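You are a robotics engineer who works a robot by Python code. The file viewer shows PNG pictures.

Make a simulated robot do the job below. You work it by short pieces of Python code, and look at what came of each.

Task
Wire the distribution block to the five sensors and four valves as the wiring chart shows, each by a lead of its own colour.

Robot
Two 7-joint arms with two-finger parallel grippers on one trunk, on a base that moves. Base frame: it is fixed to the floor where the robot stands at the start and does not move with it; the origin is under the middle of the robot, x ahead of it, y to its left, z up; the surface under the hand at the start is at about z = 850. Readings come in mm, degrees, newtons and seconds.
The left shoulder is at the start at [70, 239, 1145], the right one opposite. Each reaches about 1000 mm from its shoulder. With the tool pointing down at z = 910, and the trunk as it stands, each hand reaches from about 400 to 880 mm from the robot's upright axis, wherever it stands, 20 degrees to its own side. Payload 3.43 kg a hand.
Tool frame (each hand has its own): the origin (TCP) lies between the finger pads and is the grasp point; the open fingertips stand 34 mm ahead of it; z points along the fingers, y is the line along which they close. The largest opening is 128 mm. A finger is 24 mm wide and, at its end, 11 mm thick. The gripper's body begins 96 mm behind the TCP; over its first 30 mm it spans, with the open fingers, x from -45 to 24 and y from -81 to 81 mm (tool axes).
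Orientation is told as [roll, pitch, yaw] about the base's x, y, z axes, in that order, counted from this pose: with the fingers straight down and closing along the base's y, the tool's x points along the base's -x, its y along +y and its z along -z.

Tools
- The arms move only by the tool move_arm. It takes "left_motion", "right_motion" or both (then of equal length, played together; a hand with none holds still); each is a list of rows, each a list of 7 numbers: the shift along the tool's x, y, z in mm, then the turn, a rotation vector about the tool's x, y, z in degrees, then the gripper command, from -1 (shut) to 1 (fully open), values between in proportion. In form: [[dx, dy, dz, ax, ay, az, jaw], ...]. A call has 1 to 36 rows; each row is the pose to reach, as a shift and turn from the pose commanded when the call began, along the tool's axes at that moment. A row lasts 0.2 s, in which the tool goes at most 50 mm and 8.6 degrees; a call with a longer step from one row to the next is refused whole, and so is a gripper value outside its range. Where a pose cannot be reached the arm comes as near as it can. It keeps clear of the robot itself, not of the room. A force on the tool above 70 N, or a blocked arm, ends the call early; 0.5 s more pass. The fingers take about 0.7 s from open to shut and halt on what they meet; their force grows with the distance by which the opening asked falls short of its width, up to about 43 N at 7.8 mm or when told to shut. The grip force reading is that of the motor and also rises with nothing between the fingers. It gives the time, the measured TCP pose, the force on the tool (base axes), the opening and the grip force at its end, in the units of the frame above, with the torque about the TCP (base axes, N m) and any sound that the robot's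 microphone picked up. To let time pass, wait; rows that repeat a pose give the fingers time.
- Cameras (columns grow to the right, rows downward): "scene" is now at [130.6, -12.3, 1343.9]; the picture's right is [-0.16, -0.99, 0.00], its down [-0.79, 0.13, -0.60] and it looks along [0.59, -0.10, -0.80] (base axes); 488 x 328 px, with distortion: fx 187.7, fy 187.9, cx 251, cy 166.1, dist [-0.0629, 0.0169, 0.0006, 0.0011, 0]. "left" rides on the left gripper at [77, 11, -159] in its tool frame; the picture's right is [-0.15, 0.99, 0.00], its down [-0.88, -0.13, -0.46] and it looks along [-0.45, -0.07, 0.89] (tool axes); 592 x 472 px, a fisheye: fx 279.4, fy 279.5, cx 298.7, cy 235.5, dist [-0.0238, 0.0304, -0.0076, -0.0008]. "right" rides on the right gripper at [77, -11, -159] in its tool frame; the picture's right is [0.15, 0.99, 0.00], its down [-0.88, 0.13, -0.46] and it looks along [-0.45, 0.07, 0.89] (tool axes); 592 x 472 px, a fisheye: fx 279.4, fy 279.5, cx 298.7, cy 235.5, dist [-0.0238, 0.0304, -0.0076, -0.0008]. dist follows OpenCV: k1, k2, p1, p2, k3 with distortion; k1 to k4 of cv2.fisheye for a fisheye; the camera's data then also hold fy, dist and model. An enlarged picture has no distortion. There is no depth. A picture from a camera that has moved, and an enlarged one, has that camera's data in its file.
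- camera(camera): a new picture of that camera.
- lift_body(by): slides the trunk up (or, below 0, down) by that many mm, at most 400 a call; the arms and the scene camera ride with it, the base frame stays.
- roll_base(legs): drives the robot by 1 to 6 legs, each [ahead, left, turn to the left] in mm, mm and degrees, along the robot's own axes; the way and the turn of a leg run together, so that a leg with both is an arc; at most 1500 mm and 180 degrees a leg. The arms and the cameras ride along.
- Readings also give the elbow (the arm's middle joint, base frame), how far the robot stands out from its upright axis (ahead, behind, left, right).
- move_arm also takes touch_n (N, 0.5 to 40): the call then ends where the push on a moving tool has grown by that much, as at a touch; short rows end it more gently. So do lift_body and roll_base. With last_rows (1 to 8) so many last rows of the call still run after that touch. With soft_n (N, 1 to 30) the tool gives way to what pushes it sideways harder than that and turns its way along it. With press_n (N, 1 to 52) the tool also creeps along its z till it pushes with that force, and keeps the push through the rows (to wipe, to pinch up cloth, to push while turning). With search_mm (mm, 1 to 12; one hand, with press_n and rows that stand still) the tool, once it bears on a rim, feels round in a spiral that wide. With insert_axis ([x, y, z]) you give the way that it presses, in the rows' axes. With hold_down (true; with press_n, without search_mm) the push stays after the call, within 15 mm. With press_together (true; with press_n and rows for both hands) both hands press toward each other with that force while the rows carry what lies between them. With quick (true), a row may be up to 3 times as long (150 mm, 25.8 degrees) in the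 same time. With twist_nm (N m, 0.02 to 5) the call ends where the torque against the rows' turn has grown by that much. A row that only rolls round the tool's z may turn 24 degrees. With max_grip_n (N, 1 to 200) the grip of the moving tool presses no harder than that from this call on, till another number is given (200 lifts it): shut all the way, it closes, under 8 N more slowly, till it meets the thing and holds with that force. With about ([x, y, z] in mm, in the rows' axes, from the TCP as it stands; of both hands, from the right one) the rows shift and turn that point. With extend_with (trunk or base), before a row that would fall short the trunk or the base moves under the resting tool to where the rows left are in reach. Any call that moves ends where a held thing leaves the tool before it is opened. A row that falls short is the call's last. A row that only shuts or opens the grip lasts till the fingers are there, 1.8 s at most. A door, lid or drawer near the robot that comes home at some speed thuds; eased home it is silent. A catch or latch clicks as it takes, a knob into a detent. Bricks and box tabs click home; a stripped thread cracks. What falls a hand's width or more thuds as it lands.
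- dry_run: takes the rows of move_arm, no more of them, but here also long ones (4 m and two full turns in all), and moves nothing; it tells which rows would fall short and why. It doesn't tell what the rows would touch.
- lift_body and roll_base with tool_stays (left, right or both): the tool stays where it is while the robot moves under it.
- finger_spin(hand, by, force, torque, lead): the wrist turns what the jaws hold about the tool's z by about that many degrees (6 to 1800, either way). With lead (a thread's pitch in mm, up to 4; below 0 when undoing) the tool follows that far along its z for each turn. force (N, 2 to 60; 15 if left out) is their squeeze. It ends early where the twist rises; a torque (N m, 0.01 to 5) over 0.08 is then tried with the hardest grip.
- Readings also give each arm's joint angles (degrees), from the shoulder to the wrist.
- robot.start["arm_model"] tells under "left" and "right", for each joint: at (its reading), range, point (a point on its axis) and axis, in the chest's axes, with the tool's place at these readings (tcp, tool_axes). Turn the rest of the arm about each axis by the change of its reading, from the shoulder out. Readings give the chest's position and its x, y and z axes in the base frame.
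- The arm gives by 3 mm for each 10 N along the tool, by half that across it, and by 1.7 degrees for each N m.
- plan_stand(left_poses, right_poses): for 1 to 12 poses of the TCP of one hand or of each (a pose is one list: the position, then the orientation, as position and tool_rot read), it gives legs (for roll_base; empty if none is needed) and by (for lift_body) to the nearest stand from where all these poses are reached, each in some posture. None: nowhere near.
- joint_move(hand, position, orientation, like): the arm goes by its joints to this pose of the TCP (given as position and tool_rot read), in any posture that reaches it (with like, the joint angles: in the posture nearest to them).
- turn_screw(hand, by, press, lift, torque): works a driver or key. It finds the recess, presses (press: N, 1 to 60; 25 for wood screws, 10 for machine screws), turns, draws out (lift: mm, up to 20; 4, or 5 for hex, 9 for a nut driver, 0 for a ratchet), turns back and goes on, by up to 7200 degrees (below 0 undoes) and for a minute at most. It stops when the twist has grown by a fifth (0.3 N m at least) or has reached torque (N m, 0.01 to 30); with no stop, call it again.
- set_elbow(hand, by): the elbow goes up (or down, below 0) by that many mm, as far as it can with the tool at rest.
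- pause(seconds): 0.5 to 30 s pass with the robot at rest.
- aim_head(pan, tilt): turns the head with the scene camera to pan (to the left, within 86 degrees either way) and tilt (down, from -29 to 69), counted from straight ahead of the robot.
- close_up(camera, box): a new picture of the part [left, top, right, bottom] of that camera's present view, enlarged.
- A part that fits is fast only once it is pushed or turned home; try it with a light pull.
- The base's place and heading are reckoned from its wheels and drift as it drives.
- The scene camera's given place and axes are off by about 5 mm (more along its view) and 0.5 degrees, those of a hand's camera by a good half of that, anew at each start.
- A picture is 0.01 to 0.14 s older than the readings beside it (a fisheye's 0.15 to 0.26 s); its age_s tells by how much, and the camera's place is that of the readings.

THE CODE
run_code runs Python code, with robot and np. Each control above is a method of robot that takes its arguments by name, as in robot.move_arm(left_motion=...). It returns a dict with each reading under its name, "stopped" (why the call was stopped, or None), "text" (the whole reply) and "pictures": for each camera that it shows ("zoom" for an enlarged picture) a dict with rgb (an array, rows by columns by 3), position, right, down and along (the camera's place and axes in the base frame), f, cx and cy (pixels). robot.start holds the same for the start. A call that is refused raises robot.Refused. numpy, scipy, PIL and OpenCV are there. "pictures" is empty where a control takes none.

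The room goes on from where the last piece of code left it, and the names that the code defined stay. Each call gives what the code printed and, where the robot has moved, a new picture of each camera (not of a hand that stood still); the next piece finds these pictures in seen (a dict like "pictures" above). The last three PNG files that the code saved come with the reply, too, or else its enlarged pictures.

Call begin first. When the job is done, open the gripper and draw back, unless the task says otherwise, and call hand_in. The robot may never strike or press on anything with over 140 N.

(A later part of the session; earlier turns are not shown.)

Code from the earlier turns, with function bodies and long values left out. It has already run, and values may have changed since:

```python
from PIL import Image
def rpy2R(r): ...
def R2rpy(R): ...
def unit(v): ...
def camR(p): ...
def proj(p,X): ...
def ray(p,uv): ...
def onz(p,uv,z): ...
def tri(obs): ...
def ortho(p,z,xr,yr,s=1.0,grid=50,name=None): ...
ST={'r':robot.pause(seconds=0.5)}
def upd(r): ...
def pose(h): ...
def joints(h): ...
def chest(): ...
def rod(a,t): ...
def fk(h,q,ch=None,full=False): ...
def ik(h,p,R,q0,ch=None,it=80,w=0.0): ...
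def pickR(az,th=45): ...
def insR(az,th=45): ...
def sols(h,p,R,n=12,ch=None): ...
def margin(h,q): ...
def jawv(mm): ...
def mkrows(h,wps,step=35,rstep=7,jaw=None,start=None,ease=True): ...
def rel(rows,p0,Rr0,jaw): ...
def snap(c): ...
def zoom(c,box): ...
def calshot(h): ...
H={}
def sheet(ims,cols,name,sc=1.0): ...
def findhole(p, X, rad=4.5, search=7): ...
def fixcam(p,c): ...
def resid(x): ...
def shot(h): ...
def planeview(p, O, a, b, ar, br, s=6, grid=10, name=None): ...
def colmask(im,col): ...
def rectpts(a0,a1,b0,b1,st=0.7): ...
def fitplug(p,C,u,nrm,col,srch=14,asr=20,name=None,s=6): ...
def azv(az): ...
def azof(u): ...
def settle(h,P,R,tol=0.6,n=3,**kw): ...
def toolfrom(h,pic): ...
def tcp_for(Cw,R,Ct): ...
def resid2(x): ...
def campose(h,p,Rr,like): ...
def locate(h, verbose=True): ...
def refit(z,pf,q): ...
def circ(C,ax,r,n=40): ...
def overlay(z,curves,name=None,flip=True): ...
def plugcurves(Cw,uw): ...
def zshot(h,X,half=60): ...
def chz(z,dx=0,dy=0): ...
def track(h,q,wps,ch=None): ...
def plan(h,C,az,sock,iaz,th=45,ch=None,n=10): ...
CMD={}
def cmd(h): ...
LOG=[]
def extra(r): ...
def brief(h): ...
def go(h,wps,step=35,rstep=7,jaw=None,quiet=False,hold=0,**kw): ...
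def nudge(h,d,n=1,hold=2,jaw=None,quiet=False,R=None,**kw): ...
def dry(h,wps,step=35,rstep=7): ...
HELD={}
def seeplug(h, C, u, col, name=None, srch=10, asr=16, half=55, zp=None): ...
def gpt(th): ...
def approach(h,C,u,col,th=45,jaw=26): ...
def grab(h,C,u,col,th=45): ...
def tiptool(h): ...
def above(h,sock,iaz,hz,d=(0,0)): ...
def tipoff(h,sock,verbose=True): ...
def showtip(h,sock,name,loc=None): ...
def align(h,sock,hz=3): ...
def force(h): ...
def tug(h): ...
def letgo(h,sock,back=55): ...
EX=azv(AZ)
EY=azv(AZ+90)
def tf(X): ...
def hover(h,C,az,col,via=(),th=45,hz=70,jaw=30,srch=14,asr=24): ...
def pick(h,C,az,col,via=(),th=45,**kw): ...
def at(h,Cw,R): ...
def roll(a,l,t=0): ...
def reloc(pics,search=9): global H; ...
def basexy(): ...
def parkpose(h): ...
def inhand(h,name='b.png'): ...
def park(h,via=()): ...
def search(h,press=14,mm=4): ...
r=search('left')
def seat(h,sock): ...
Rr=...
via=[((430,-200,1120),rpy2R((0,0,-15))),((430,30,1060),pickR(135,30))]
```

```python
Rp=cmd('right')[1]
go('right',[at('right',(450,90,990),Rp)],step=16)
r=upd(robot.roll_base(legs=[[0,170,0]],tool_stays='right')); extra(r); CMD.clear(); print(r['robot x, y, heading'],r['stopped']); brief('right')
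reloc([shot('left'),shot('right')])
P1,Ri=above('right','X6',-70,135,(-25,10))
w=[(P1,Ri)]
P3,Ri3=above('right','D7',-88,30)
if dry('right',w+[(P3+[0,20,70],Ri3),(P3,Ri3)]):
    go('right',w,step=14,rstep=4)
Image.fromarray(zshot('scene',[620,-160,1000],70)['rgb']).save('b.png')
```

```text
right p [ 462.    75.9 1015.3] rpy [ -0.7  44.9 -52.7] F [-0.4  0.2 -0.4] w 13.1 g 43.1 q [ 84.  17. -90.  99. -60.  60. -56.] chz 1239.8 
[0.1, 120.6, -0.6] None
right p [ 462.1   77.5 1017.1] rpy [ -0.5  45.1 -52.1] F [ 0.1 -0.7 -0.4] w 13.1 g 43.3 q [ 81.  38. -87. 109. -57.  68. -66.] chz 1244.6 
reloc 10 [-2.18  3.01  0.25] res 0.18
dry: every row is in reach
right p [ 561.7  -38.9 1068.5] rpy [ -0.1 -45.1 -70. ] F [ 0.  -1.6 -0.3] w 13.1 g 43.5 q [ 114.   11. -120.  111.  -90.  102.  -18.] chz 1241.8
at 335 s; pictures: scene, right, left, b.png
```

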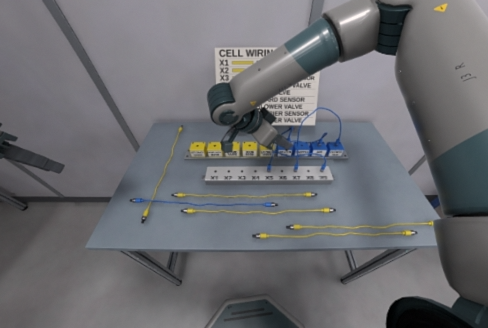

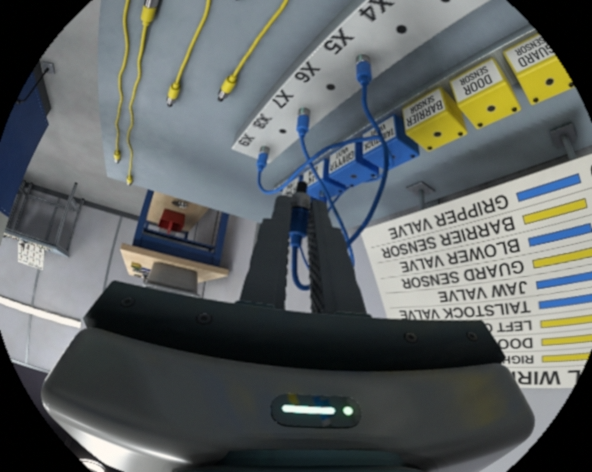

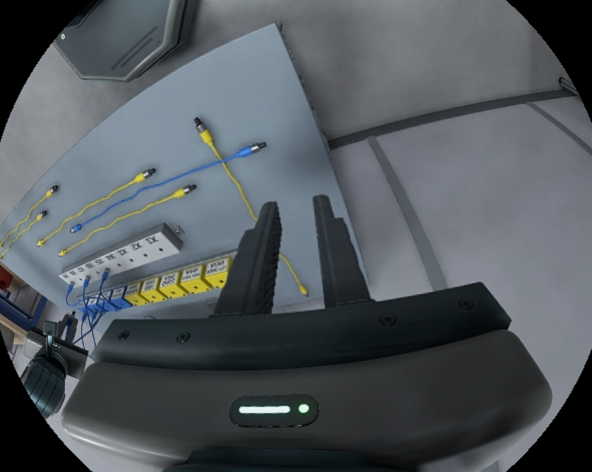

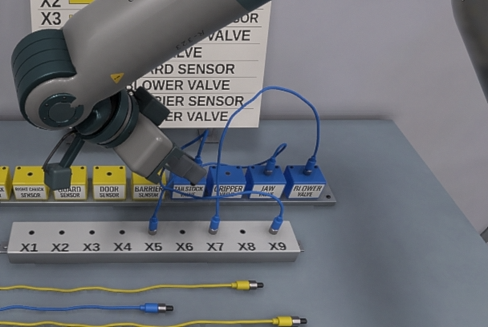

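```python
Ri=insR(-62)
w=[at('right',(490,70,1000),Ri)]
if dry('right',w): go('right',w,step=14,rstep=4,touch_n=4)
Image.fromarray(zshot('scene',[540,-80,1000],75)['rgb']).save('a.png')
```

```text
dry: every row is in reach
right p [ 478.8   91.6 1019.6] rpy [  0.1 -45.  -62.2] F [ 0.  -0.1  0. ] w 13.1 g 43.1 q [ 111.   -8. -118.  112.  -85.   99.   -6.] chz 1244.2
at 342 s; pictures: scene, right, a.png
```

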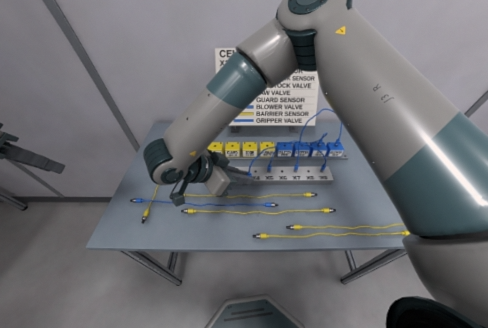

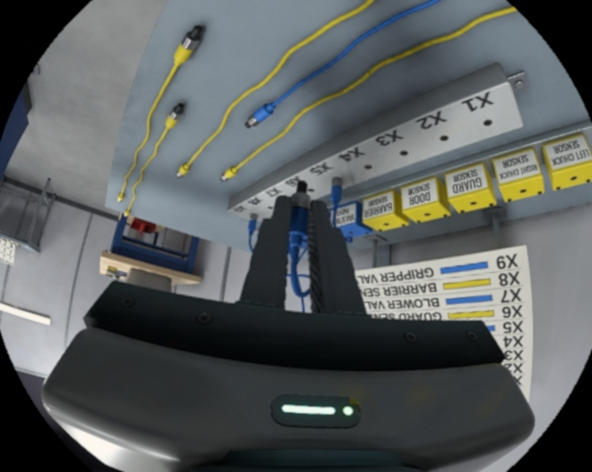

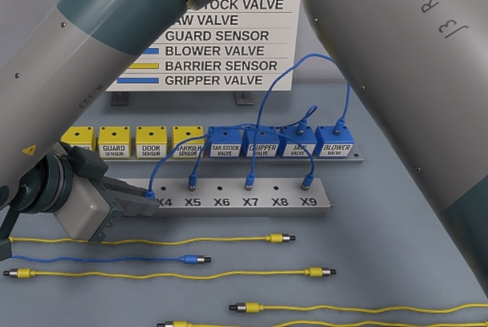

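```python
w=[at('right',(480,95,935),Ri),at('right',(515,-10,935),insR(-68))]
if dry('right',w): go('right',w,step=10,rstep=4,touch_n=4)
Image.fromarray(zshot('scene',[540,-80,1000],75)['rgb']).save('a.png')
overlay(zshot('left',[560,-120,1000],45),[],'b.png');
```

```text
dry: every row is in reach
right p [506.1  13.5 953.9] rpy [  0.  -44.8 -67.9] F [ 0.1  1.2 -0.5] w 13.1 g 42.7 q [ 106.   -1. -128.  113.  -92.   94.   -4.] chz 1242.0
at 350 s; pictures: scene, right, a.png, b.png
```

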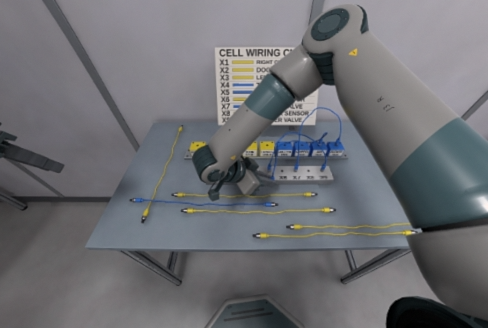

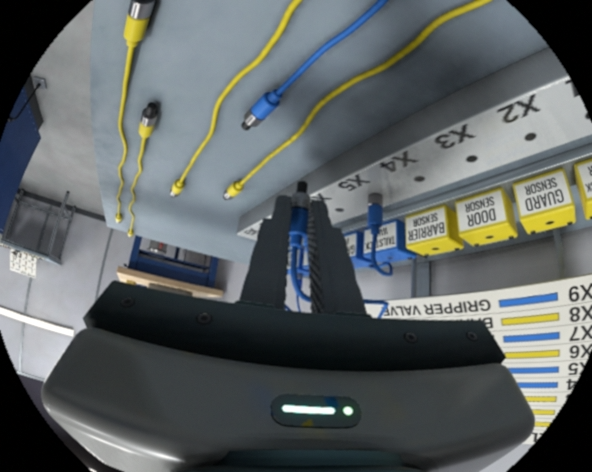

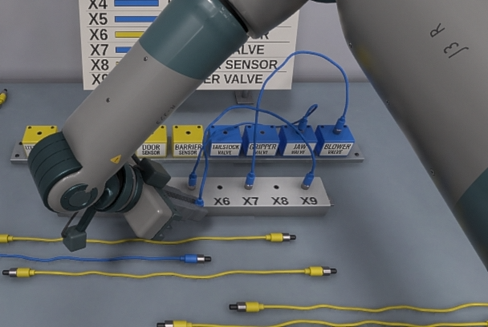

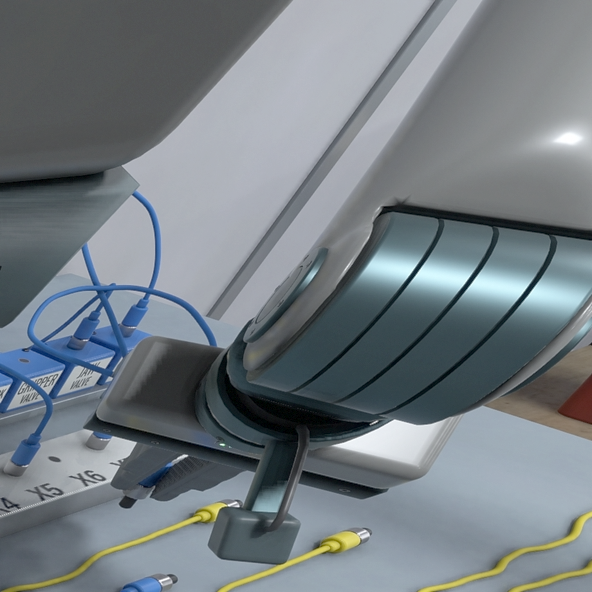

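```python
def tipat(h,T,iaz): R=insR(iaz,HELD[h]['th']); return np.array(T,float)-R@tiptool(h),R
w=[tipat('right',(545,-50,990),-70),tipat('right',(585,-95,1075),-75)]
w2=[tipat('right',(660,-125,1080),-82),tipat('right',(700,-170,1070),-88)]
if dry('right',w+w2): go('right',w,step=10,rstep=4,touch_n=3)
Image.fromarray(zshot('scene',[600,-180,1050],75)['rgb']).save('a.png')
overlay(zshot('left',[600,-180,1050],45),[],'b.png');
```

```text
dry: every row is in reach
right p [ 578.7  -68.3 1126.5] rpy [ -0.2 -45.1 -74.8] F [-0.1 -0.5 -0.2] w 13.1 g 43.2 q [ 122.   13. -124.  107.  -83.  100.  -25.] chz 1243.4
at 359 s; pictures: scene, right, a.png, b.png
```

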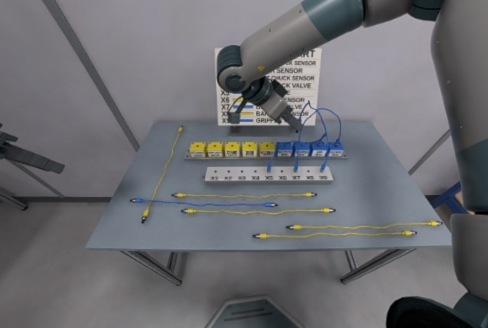

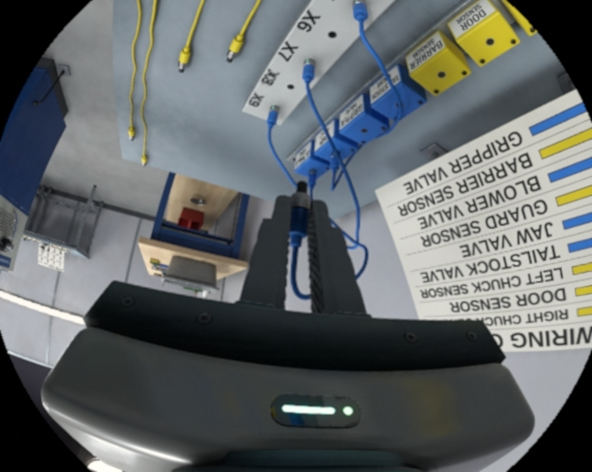

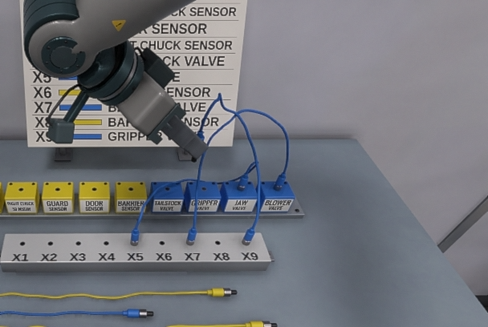

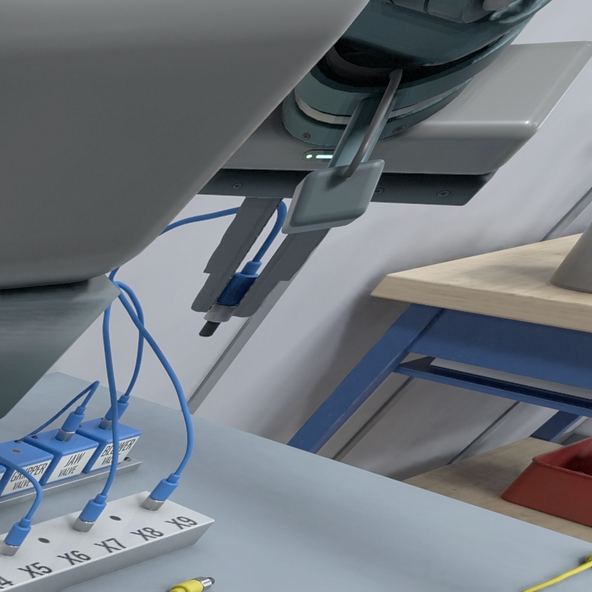

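```python
P3,Ri3=above('right','D7',-88,30)
w=[tipat('right',(660,-125,1070),-82),tipat('right',(703,-165,1020),-88),(P3,Ri3)]
if dry('right',w):
    r=go('right',w,step=10,rstep=4,touch_n=3)
    if not r['stopped']: align('right','D7')
Image.fromarray(zshot('scene',[640,-180,1000],65)['rgb']).save('b.png')
```

```text
dry: every row is in reach
right p [ 702.9 -158.   988.7] rpy [  0.2 -44.9 -88.1] F [-0.1  0.  -0.1] w 13.1 g 42.9 q [ 103.   14. -130.   77.  -94.   95.  -34.] chz 1244.1 
  holes ['D6', 'D7', 'X8'] shift [ 0.66 -1.11  0.65] rot [-0.08  0.13  0.08] res 0.4005129762999786
  off [ 1.59 -2.23 31.39]
  holes ['D6', 'X6', 'X8'] shift [ 1.16 -2.21  2.75] rot [0.08 0.12 0.1 ] res 0.30798074415190513
  off [0.3  0.4  3.76]
at 371 s; pictures: scene, right, a.png, b.png
```

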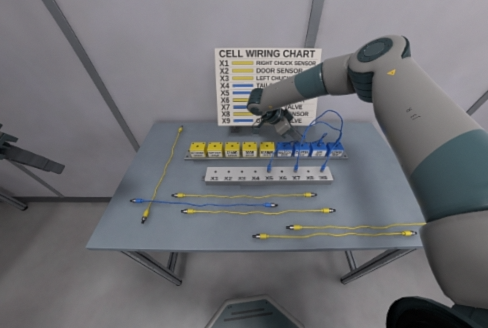

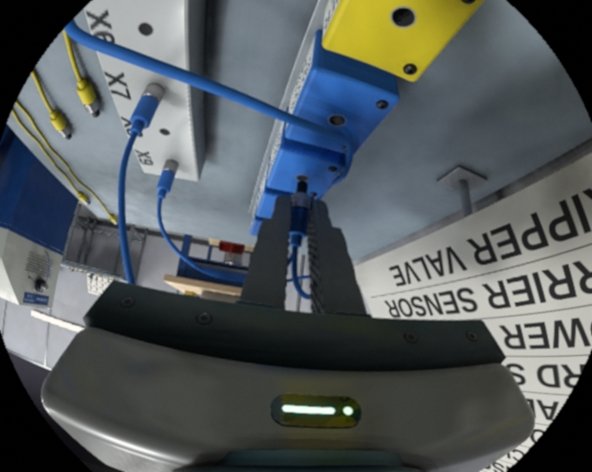

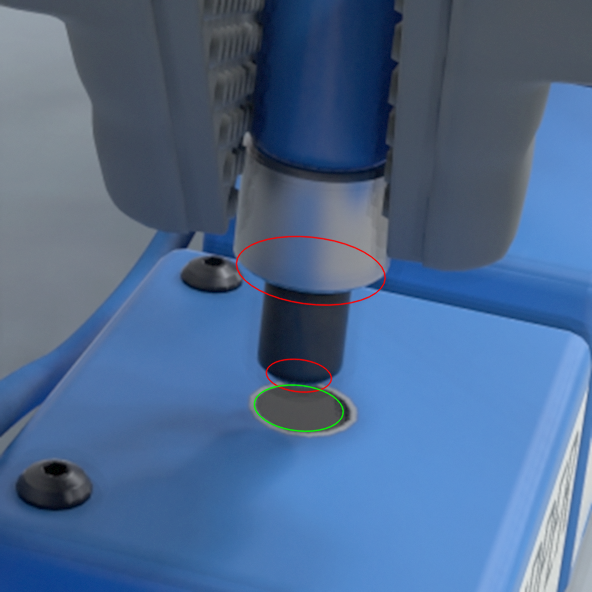

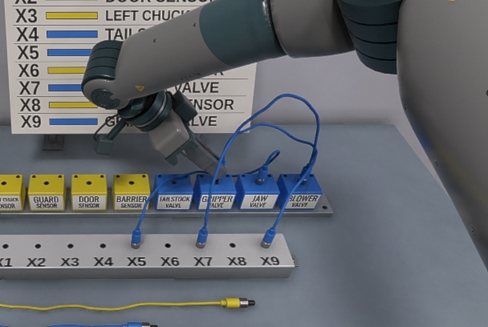

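```python
def finish(h,sock,back=45):
    if seat(h,sock) and tug(h) and letgo(h,sock,back=back):
        z=zshot(h,H[sock]+[0,0,20],35); overlay(z,[],'a.png'); return True
    return False
if finish('right','D7'):
    r=nudge('right',[-10,90,60],n=12,hold=0,touch_n=3.5)
Image.fromarray(zshot('scene',[660,-160,980],60)['rgb']).save('b.png')
```

```text
0 951.5 [-0.3 -1.6  3.7] 
    1 950.1 [ 0.4 -2.4  5.7] 
    2 949.7 [-1.3 -1.6  7.5] 
    3 949.1 [-1.6  0.1 11.1] 
  >> heard: snap
    4 946.8 [-0.6 -1.1  9.3] snap
    5 944.9 [-0.8 -0.3  9.9] snap
    6 944.8 [-1.1 -0.7 15.4] snap
  tip [ -0.26  -1.21 -13.22] snapped True
  pull [-0.5 -3.3 -4.3] rise 0.3
right p [ 700.9 -125.4  976.9] rpy [  0.1 -45.2 -88. ] F [-0.2  0.6  1. ] w 25.3 g 0.0 q [ 101.   11. -128.   74.  -94.   96.  -33.] chz 1244.4 
right p [ 691.1  -34.3 1037.7] rpy [  0.1 -45.2 -88. ] F [ 0.4 -0.6 -0.1] w 25.3 g 0.0 q [ 104.    3. -124.   71.  -88.  104.  -32.] chz 1244.5
at 392 s; pictures: scene, right, a.png, b.png
```

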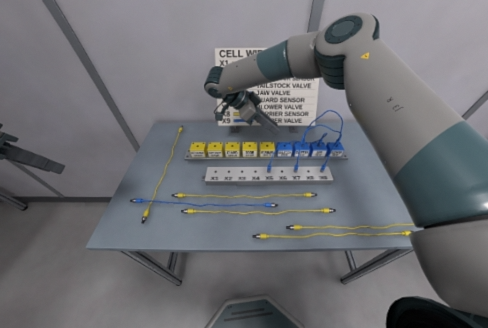

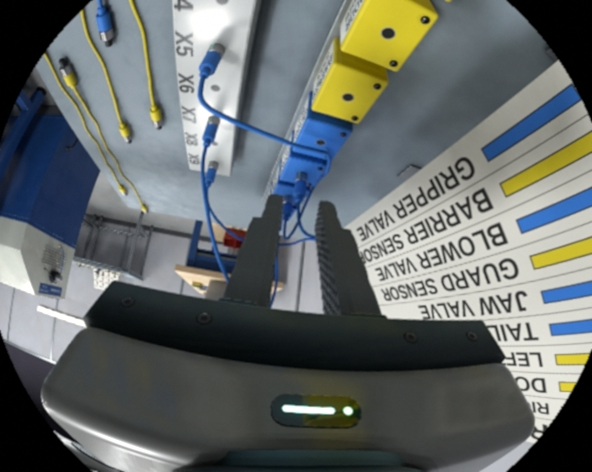

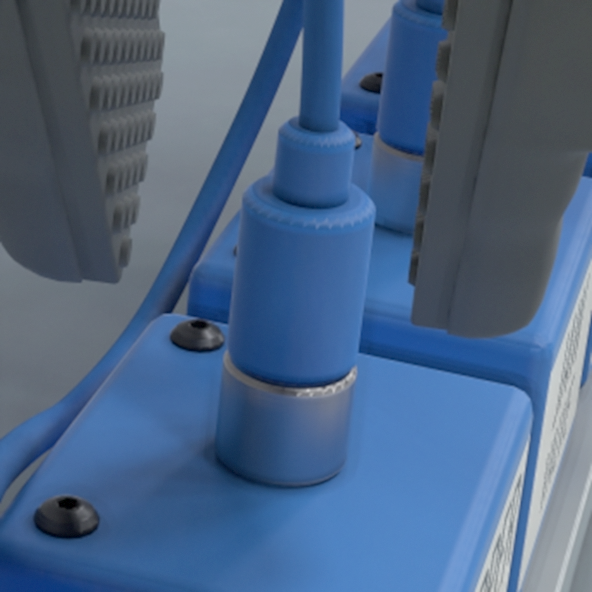

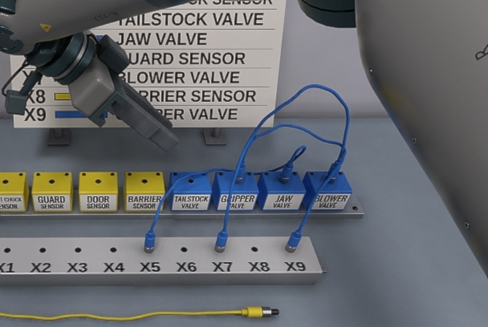

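```python
park('right',[((600,40,1110),insR(-60,70)),((450,-50,1140),insR(-15,80))])
ortho(snap('scene'),860,(250,800),(-620,560),1.0,name='c.png')
via=[((450,300,1100),rpy2R((0,0,10))),((470,120,1040),pickR(-115,25))]
pick('left',(468,6),-97,'b',via); print(ST['r']['left_elbow'])
```

```text
dry: every row is in reach
right p [ 478.9 -356.9 1127.2] rpy [  0.1 -20.    9.7] F [ 0.2 -0.2 -0.3] w 25.3 g 0.0 q [ 114.   86.  -96.  124.  -88.   86. -153.] chz 1245.2 
dry: every row is in reach
left p [468.5  23.  955.7] rpy [ 0.1 44.9 83.2] F [-0.4  0.1 -0.4] w 30.3 g 0.0 q [  88.   25. -109.  116.  -95.   28.   -7.] chz 1249.2 
  plug [469.86   8.11 860.04] -99.3 1.02
  plug [470.14   8.2  860.07] -99.8 1.0
  plug [468.85   6.91 860.09] -99.3 0.96
  >> stopped in row 10 (left hand): the force on the tool changed by as much as was asked; the commanded pose now lies on the row's line, as far along as the tool got
  touch z 882.3 expected 885.0 F [-1.5, -0.1, 1.1]
left p [471.8  23.1 882.3] rpy [ 0.3 44.7 80.8] F [-0.5  0.4  0.2] w 13.0 g 43.2 q [  81.   24. -111.  110.  -94.   26.  -18.] chz 1250.0 
left p [471.8  23.4 907.6] rpy [ 0.3 44.7 80.8] F [-0.4  0.   0.4] w 13.0 g 43.4 q [  83.   24. -110.  112.  -93.   27.  -17.] chz 1250.0 
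  in hand [-3.86  0.42 31.54] [0.71 0.   0.71] 0.94
[471.7, 505.3, 1194.4]
at 410 s; pictures: scene, right, left, c.png, a.png, b.png
```

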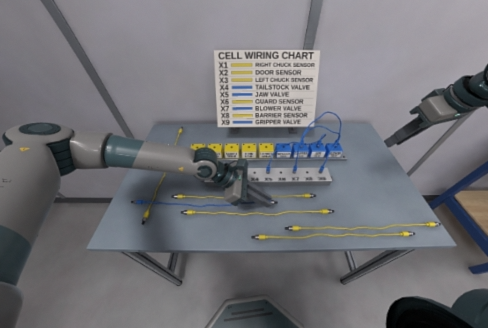

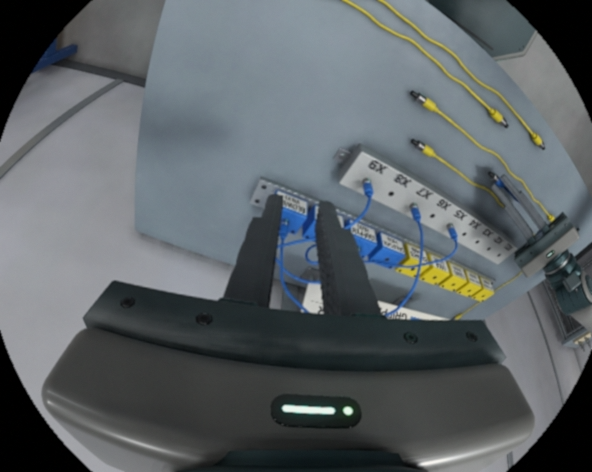

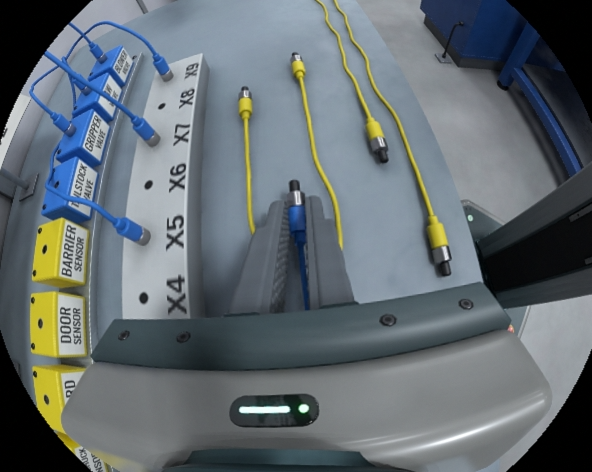

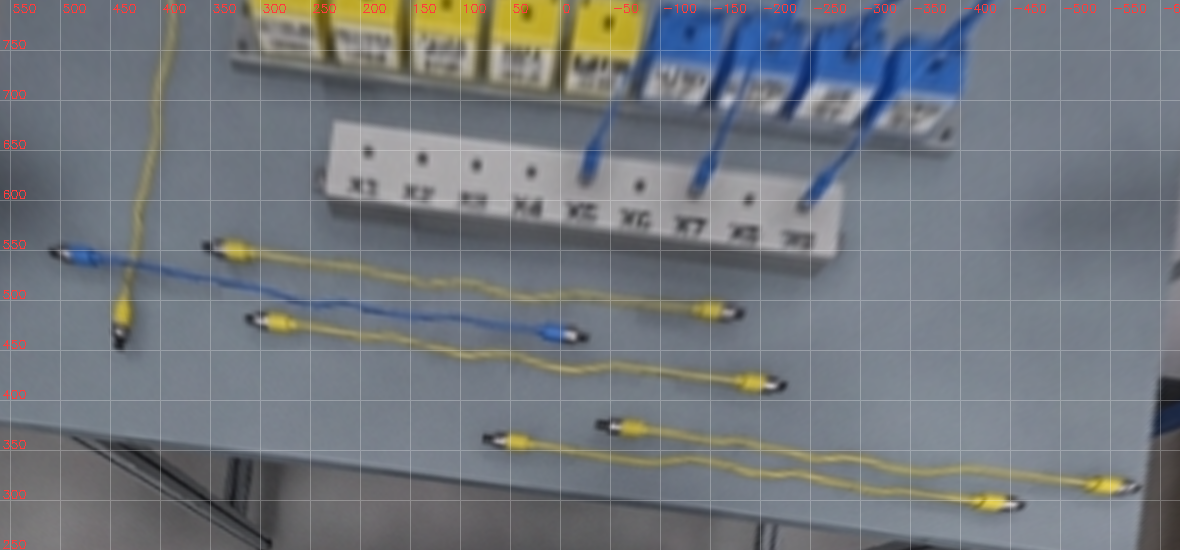

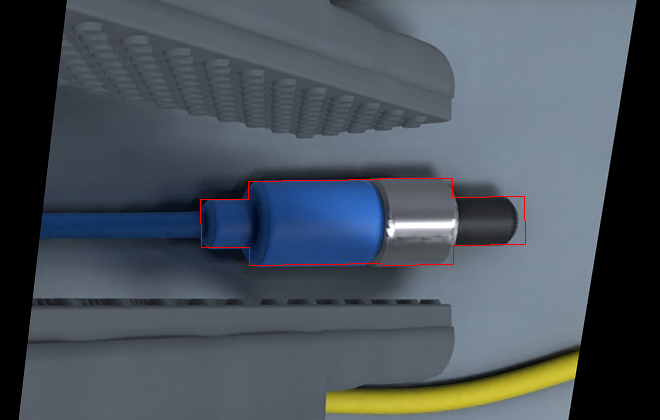

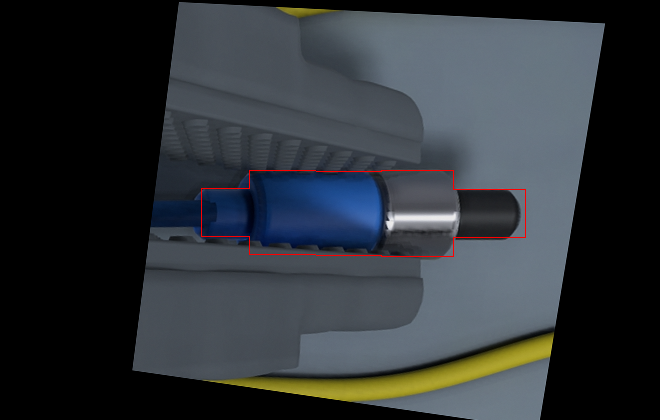

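```python
Rp=cmd('left')[1]
Pi,Ri=above('left','X4',-15,30)
w=[at('left',(456,-85,905),Rp),at('left',(470,-70,950),Rp),(Pi+[-60,-10,45],Ri),(Pi,Ri)]
if dry('left',w):
    go('left',w[:1],step=10)
    go('left',w[1:],step=16,rstep=5)
    align('left','X4')
    overlay(zshot('right',[540,200,900],60),[],'b.png');
```

```text
dry: every row is in reach
left p [460.1 -65.1 929.5] rpy [ 0.1 44.6 80.8] F [-0.6  0.4 -0.2] w 13.0 g 42.8 q [  84.   13. -108.  107.  -99.   29.   -4.] chz 1255.4 
left p [581.5  35.7 962.7] rpy [ -0.1 -45.1 -14.7] F [-0.4  0.1 -0.1] w 13.0 g 43.2 q [ 109.   -3. -131.  118. -141.   65.  -50.] chz 1252.3 
  holes ['D2', 'D3', 'D4', 'X1', 'X2', 'X3', 'X4', 'X6', 'X8'] shift [ 0.13 -2.03 -0.36] rot [-0.1   0.01 -0.1 ] res 0.18386745957197093
  off [-0.72 -1.94 29.14]
  holes ['X1', 'X2', 'X3', 'X4', 'X6', 'X8'] shift [ 0.48 -1.33  0.95] rot [-0.04 -0.04  0.02] res 0.12646053067155094
  off [ 0.66 -0.45  5.58]
  holes ['X1', 'X2', 'X3', 'X6', 'X8'] shift [ 0.66 -3.4   0.81] rot [-0.06 -0.07 -0.04] res 0.13062673483173626
  off [-0.19 -0.54  1.97]
at 423 s; pictures: scene, left, a.png, b.png
```

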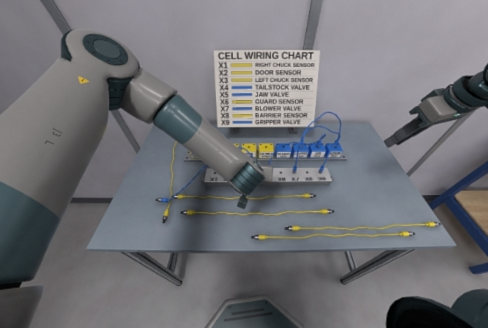

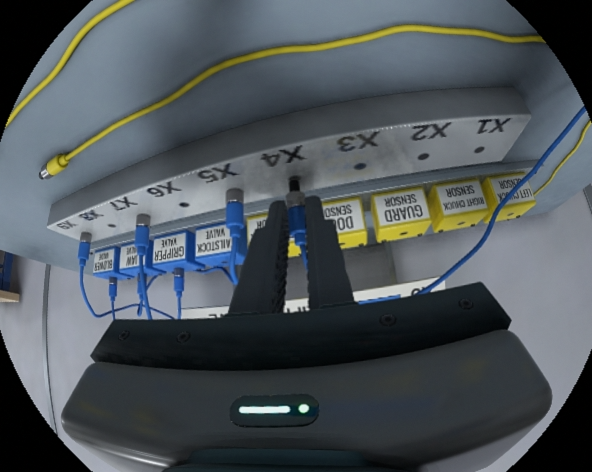

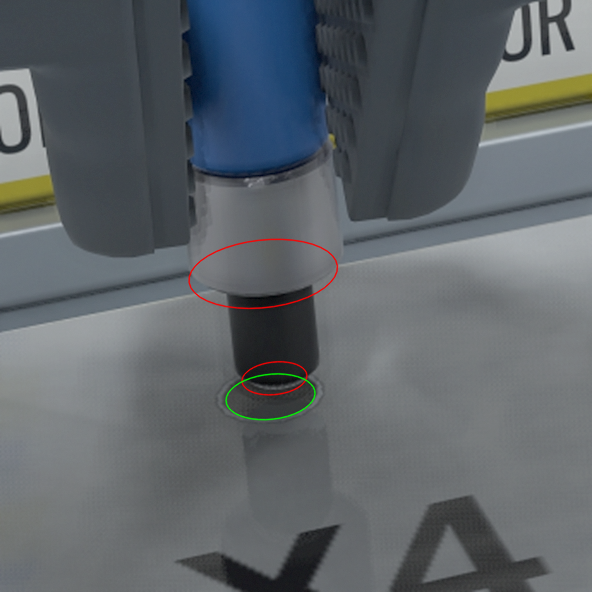

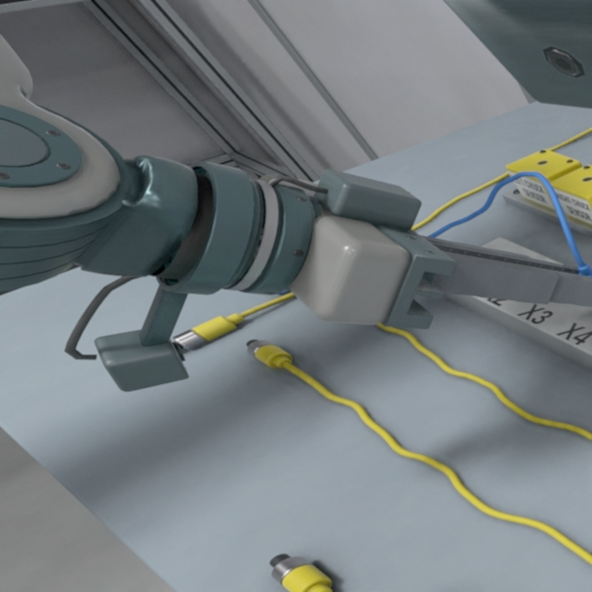

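```python
if finish('left','X4',55):
    nudge('left',[-15,0,90],n=9,hold=0,touch_n=3.5)
    w=[((480,200,1100),insR(-15,70)),((520,400,1100),rpy2R((0,5,-15)))]
    if dry('left',w): go('left',w)
    ortho(zshot('left',[530,350,860],80),860,(400,700),(200,520),3,name='b.png')
```

```text
>> stopped in row 8 (left hand): the force on the tool changed by as much as was asked; the commanded pose now lies on the row's line, as far along as the tool got
    0 929.5 [-0.2 -1.5  0.9] 
    1 929.2 [-0.4 -0.1  4.1] 
    2 927.8 [-0.4  0.7  5.3] 
    3 926.6 [-0.9  2.   9.6] 
    4 924.9 [-0.6  0.8 12. ] 
  >> heard: snap
    5 922.1 [-0.9  0.9  9.3] snap
    6 921.4 [-1.1  0.9  9.9] snap
    7 921.2 [ 0.3  0.4 15.3] snap
  tip [  0.67   0.25 -12.81] snapped True
  pull [ 0.   0.8 -6.9] rise 1.8
left p [544.6  47.9 959.9] rpy [  0.  -45.  -14.7] F [0.4 0.2 0. ] w 25.1 g 0.1 q [ 106.   -1. -128.  124. -143.   73.  -49.] chz 1252.1 
left p [ 528.4   46.  1049.3] rpy [  0.  -45.  -14.7] F [-1.5 -0.1 -0.3] w 25.1 g 0.0 q [ 116.    2. -121.  129. -132.   72.  -52.] chz 1250.5 
dry: every row is in reach
left p [ 523.3  401.4 1096.3] rpy [ -0.3   5.5 -15.2] F [ 0.1 -0.5  1.1] w 25.1 g 0.1 q [ 124.   48. -124.  114.  -68.   79. -139.] chz 1252.1
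at 446 s; pictures: scene, left, a.png, b.png
```

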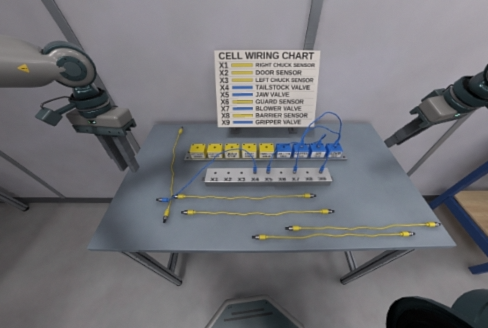

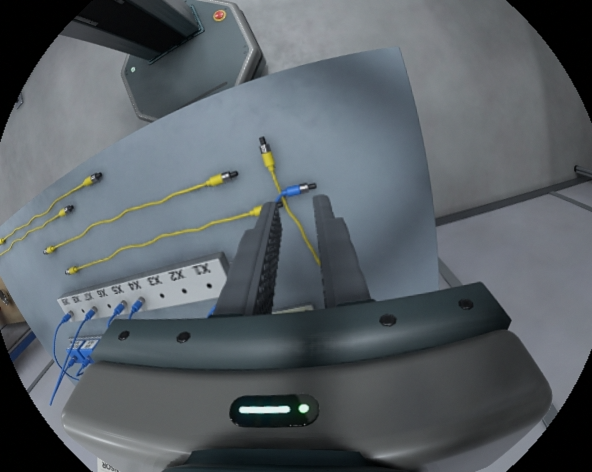

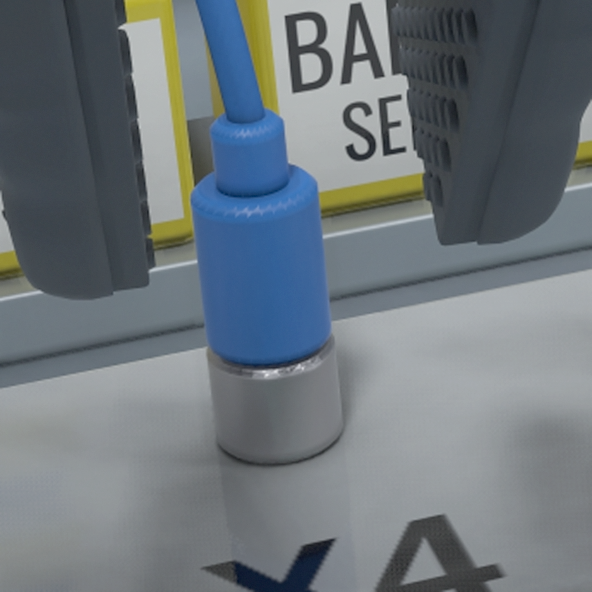

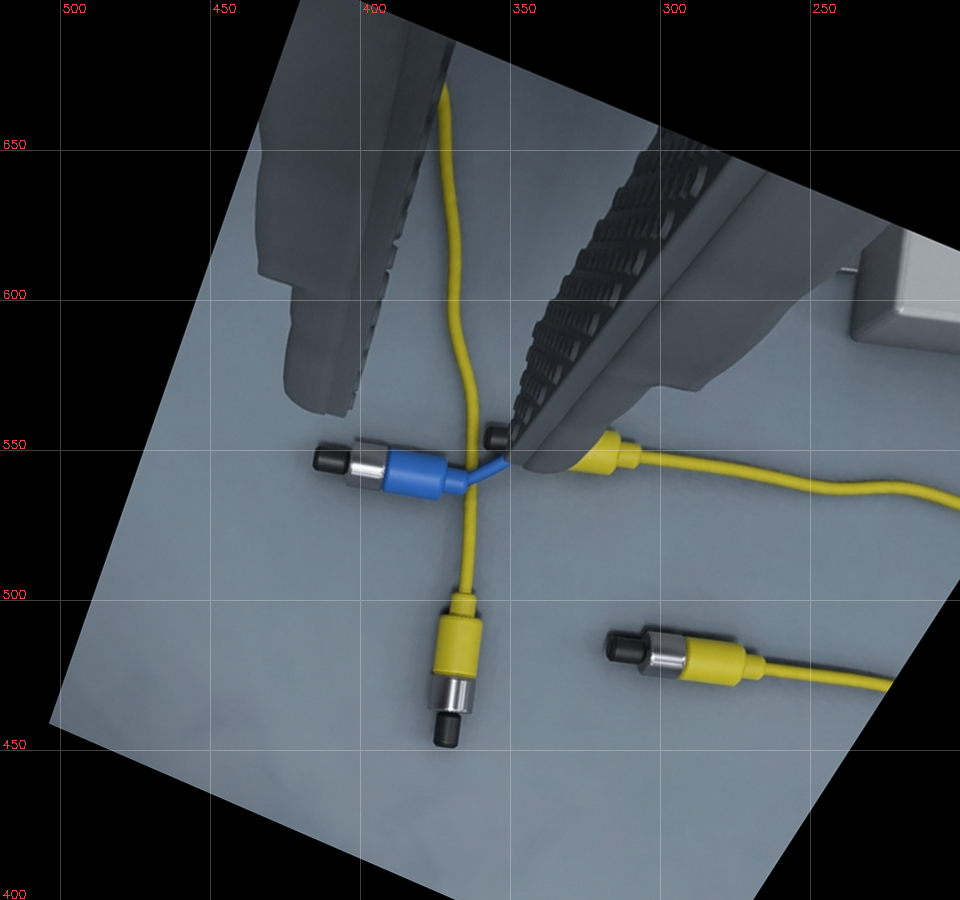

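```python
park('left')
via=[((440,-100,1120),rpy2R((0,0,-20))),((500,220,1080),pickR(90,25))]
pick('right',(542,382),82,'b',via); print(ST['r']['right_elbow'])
```

```text
dry: every row is in reach
left p [ 502.2  570.4 1127.2] rpy [ -0.3 -19.1 -19.7] F [-0.5 -0.1  0.1] w 25.1 g 0.1 q [ 130.   83. -117.  121.  -85.   81. -161.] chz 1251.4 
dry: every row is in reach
right p [536.7 367.5 954.5] rpy [ -0.1  45.1 -97.9] F [-0.4  0.4  0.5] w 30.2 g 0.0 q [  84.    5. -103.   97. -112.   34.   19.] chz 1251.7 
  plug [545.31 376.55 859.98] 80.1 0.98
  plug [546.01 376.23 860.06] 79.8 0.96
  plug [545.72 376.06 860.04] 79.5 0.95
  >> stopped in row 9 (right hand): the force on the tool changed by as much as was asked; the commanded pose now lies on the row's line, as far along as the tool got
  touch z 882.6 expected 885.0 F [0.7, -0.6, 1.0]
right p [539.6 363.3 882.6] rpy [   0.2   44.8 -100.2] F [-0.4  0.6 -0.2] w 13.2 g 43.0 q [  77.    5. -105.   93. -121.   32.   22.] chz 1252.6 
right p [539.  361.6 907.5] rpy [   0.2   44.8 -100.2] F [-0.6 -0.1 -0.7] w 13.2 g 44.2 q [  79.    5. -103.   95. -119.   34.   23.] chz 1252.6 
  in hand [-4.74 -0.4  30.65] [ 0.71 -0.    0.71] 0.92
[490.9, -130.9, 1163.1]
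at 462 s; pictures: scene, right, left, a.png, b.png
```

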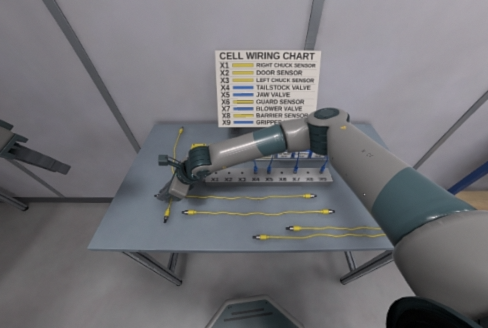

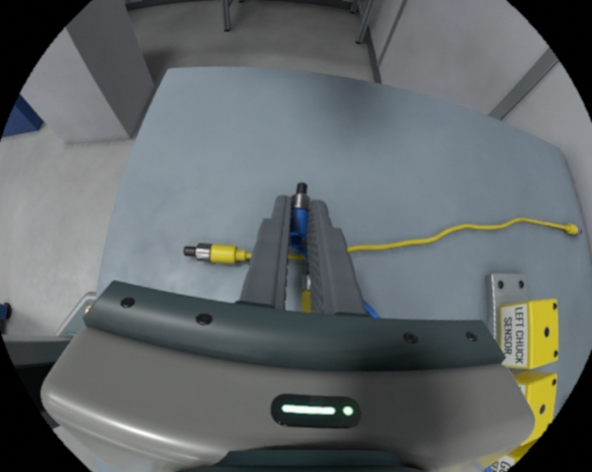

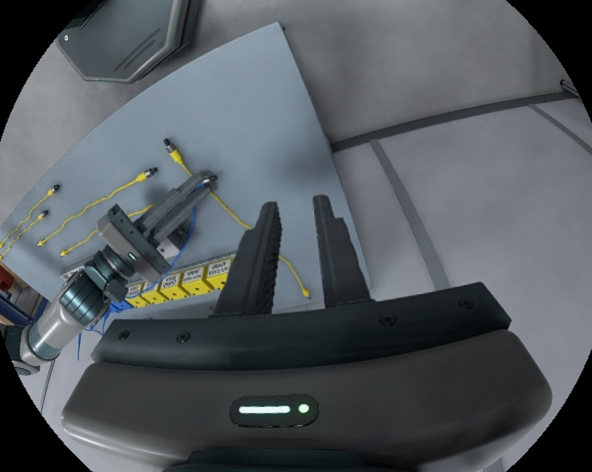

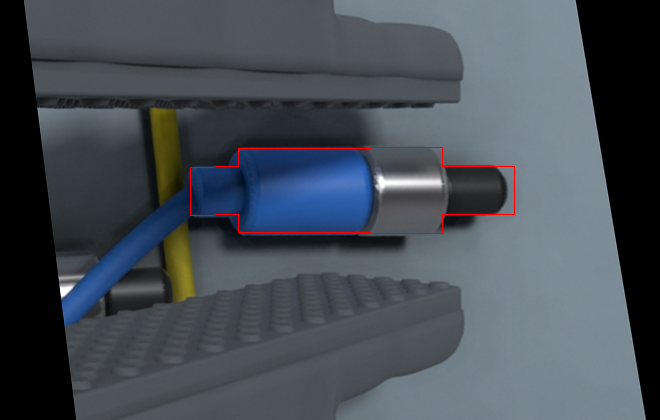

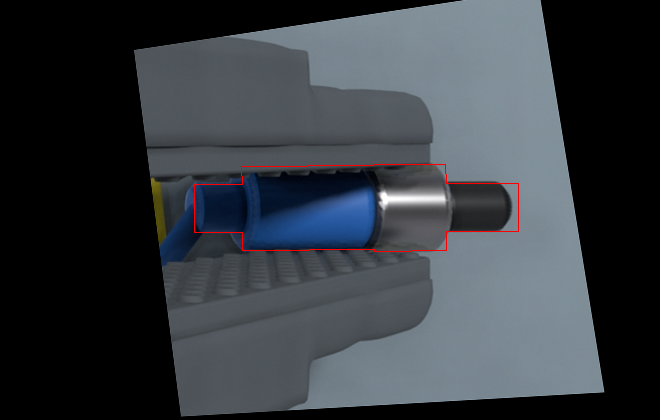

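```python
Rp=cmd('right')[1]
P2,Ri=above('right','D5',-85,50,(-8,0))
w=[at('right',(560,350,960),Rp),at('right',(650,290,990),pickR(90)),(P2,Ri)]
P3,_=above('right','D6',-85,30)
if dry('right',w+[(P3,Ri)]):
    go('right',w,step=16,rstep=4)
    z=zshot('right',H['D6']+[0,10,10],70); overlay(z,[],'a.png')
Image.fromarray(zshot('scene',[680,-20,960],60)['rgb']).save('b.png')
```

```text
dry: every row is in reach
right p [ 711.4  -12.4 1006.8] rpy [ -0.1 -44.8 -85.1] F [-0.4  0.2  0. ] w 13.2 g 43.0 q [ 101.   -2. -127.   64.  -88.   99.  -36.] chz 1253.7
at 470 s; pictures: scene, right, a.png, b.png
```

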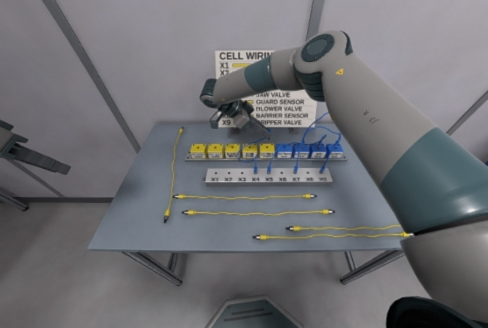

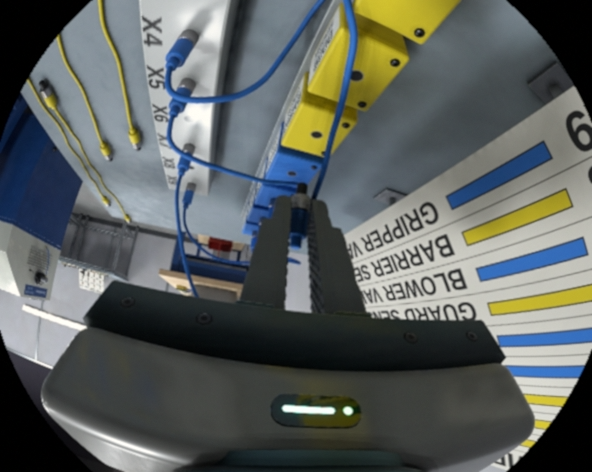

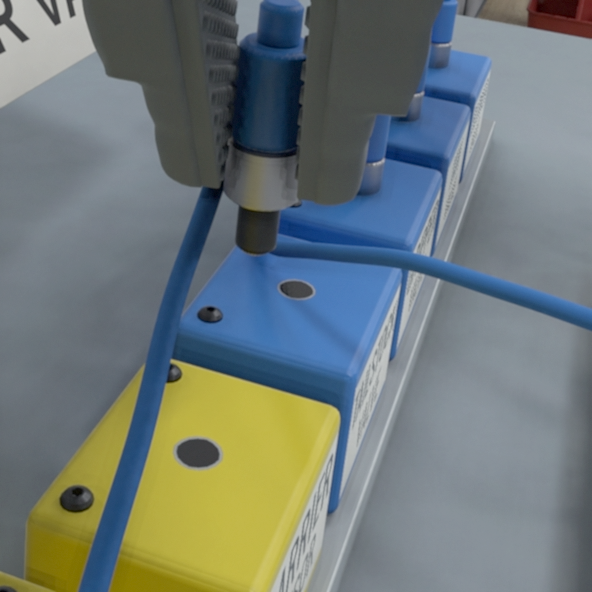

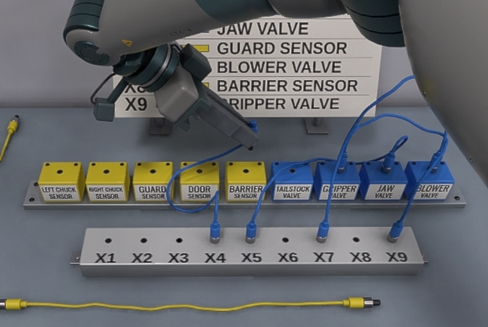

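```python
off=tipoff('right','D6')[0]; print(off)
p,Rr=cmd('right')
tgt=22*EY+2*EX
r=go('right',[(p-off+tgt+[0,0,30],Rr),(p-off+tgt+[0,0,6],Rr)],step=8,touch_n=3,hold=1)
off=tipoff('right','D6')[0]; print(off)
overlay(zshot('right',H['D6']+[0,10,10],45),[],'b.png')
if not r['stopped']:
    r=nudge('right',np.array([0,0,4])-off,n=6,touch_n=3)
    showtip('right','D6','a.png')
```

```text
holes ['D4', 'D5', 'D6'] shift [-0.86 -2.   -0.07] rot [-0.1   0.33 -0.1 ] res 0.3076578667889862
[ 1.9  71.23 49.59]
right p [714.1 -62.7 965. ] rpy [ -0.1 -44.8 -85.1] F [ 0.1 -0.8 -0.5] w 13.2 g 43.3 q [  99.    2. -131.   67.  -91.   94.  -35.] chz 1250.3 
  holes ['D4', 'D5', 'X6'] shift [-0.3  -1.57  0.78] rot [-0.15  0.12  0.06] res 0.8001885682825502
[ 4.67 19.29  6.4 ]
right p [710.  -82.2 960.9] rpy [ -0.1 -44.8 -85.1] F [0.2 0.6 0.2] w 13.2 g 42.7 q [  99.    5. -130.   70.  -92.   94.  -34.] chz 1247.6
at 476 s; pictures: scene, right, b.png, a.png
```

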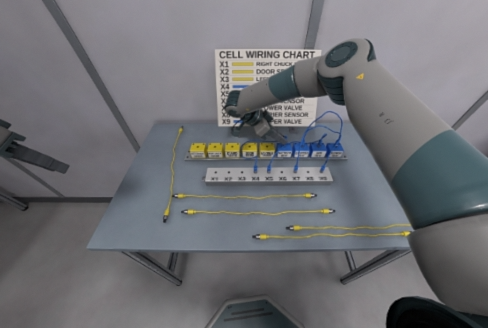

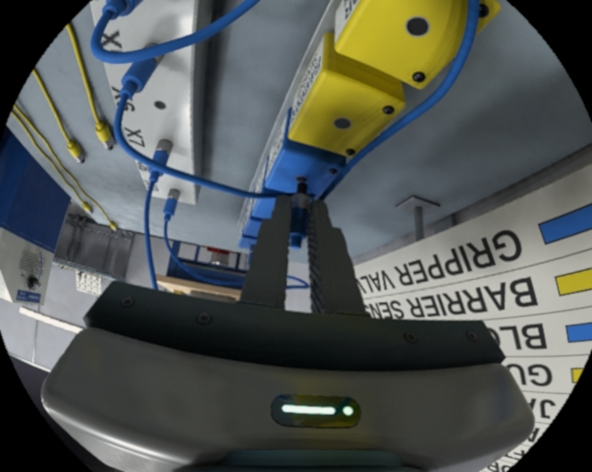

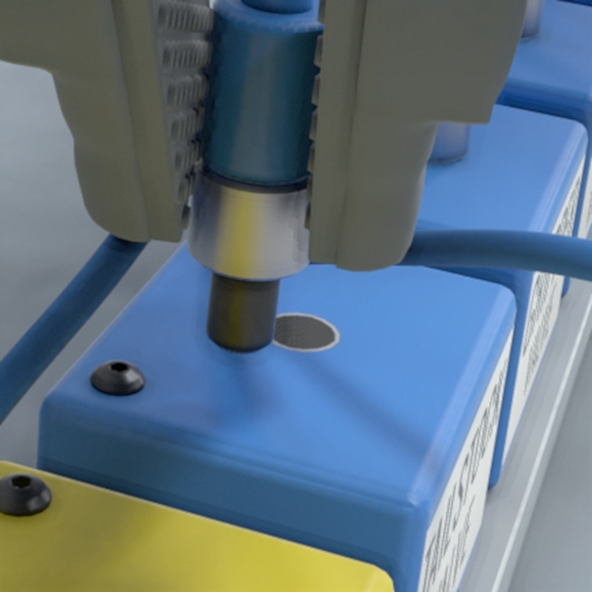

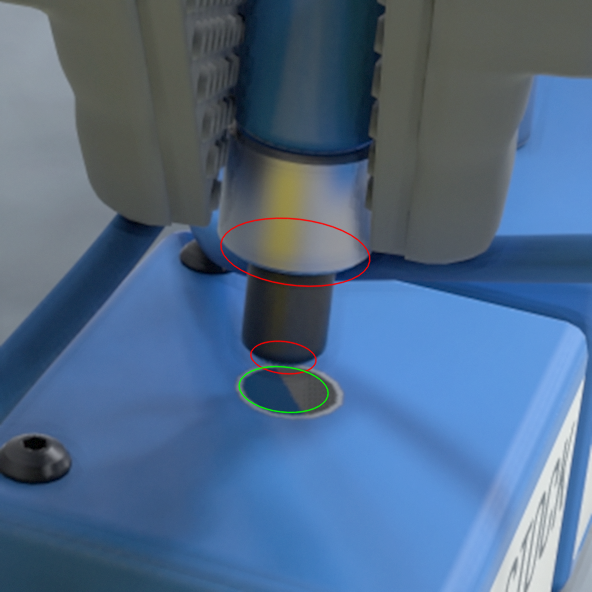

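```python
nudge('right',-14*EY+[0,0,-0.5],n=4,touch_n=3,quiet=True)
nudge('right',14*EY+[0,0,1],n=4,touch_n=3,quiet=True)
align('right','D6')
overlay(zshot('left',H['D6']+[0,0,15],25),[],'b.png');
```

```text
holes ['D5', 'X6'] shift [ 0.16 -2.49 -0.37] rot [ 0.   -0.03  0.19] res 0.11972726784858878
  off [0.61 0.88 3.92]
  holes ['D5', 'X6'] shift [ 1.48 -3.22 -0.16] rot [-0.01  0.    0.19] res 0.10116186433904772
  off [0.64 0.42 3.62]
  holes ['D5', 'X6'] shift [ 1.46 -2.58  1.08] rot [-0.02 -0.    0.18] res 0.10081067861446513
  off [-0.09 -0.4   2.55]
at 480 s; pictures: scene, a.png, b.png
```

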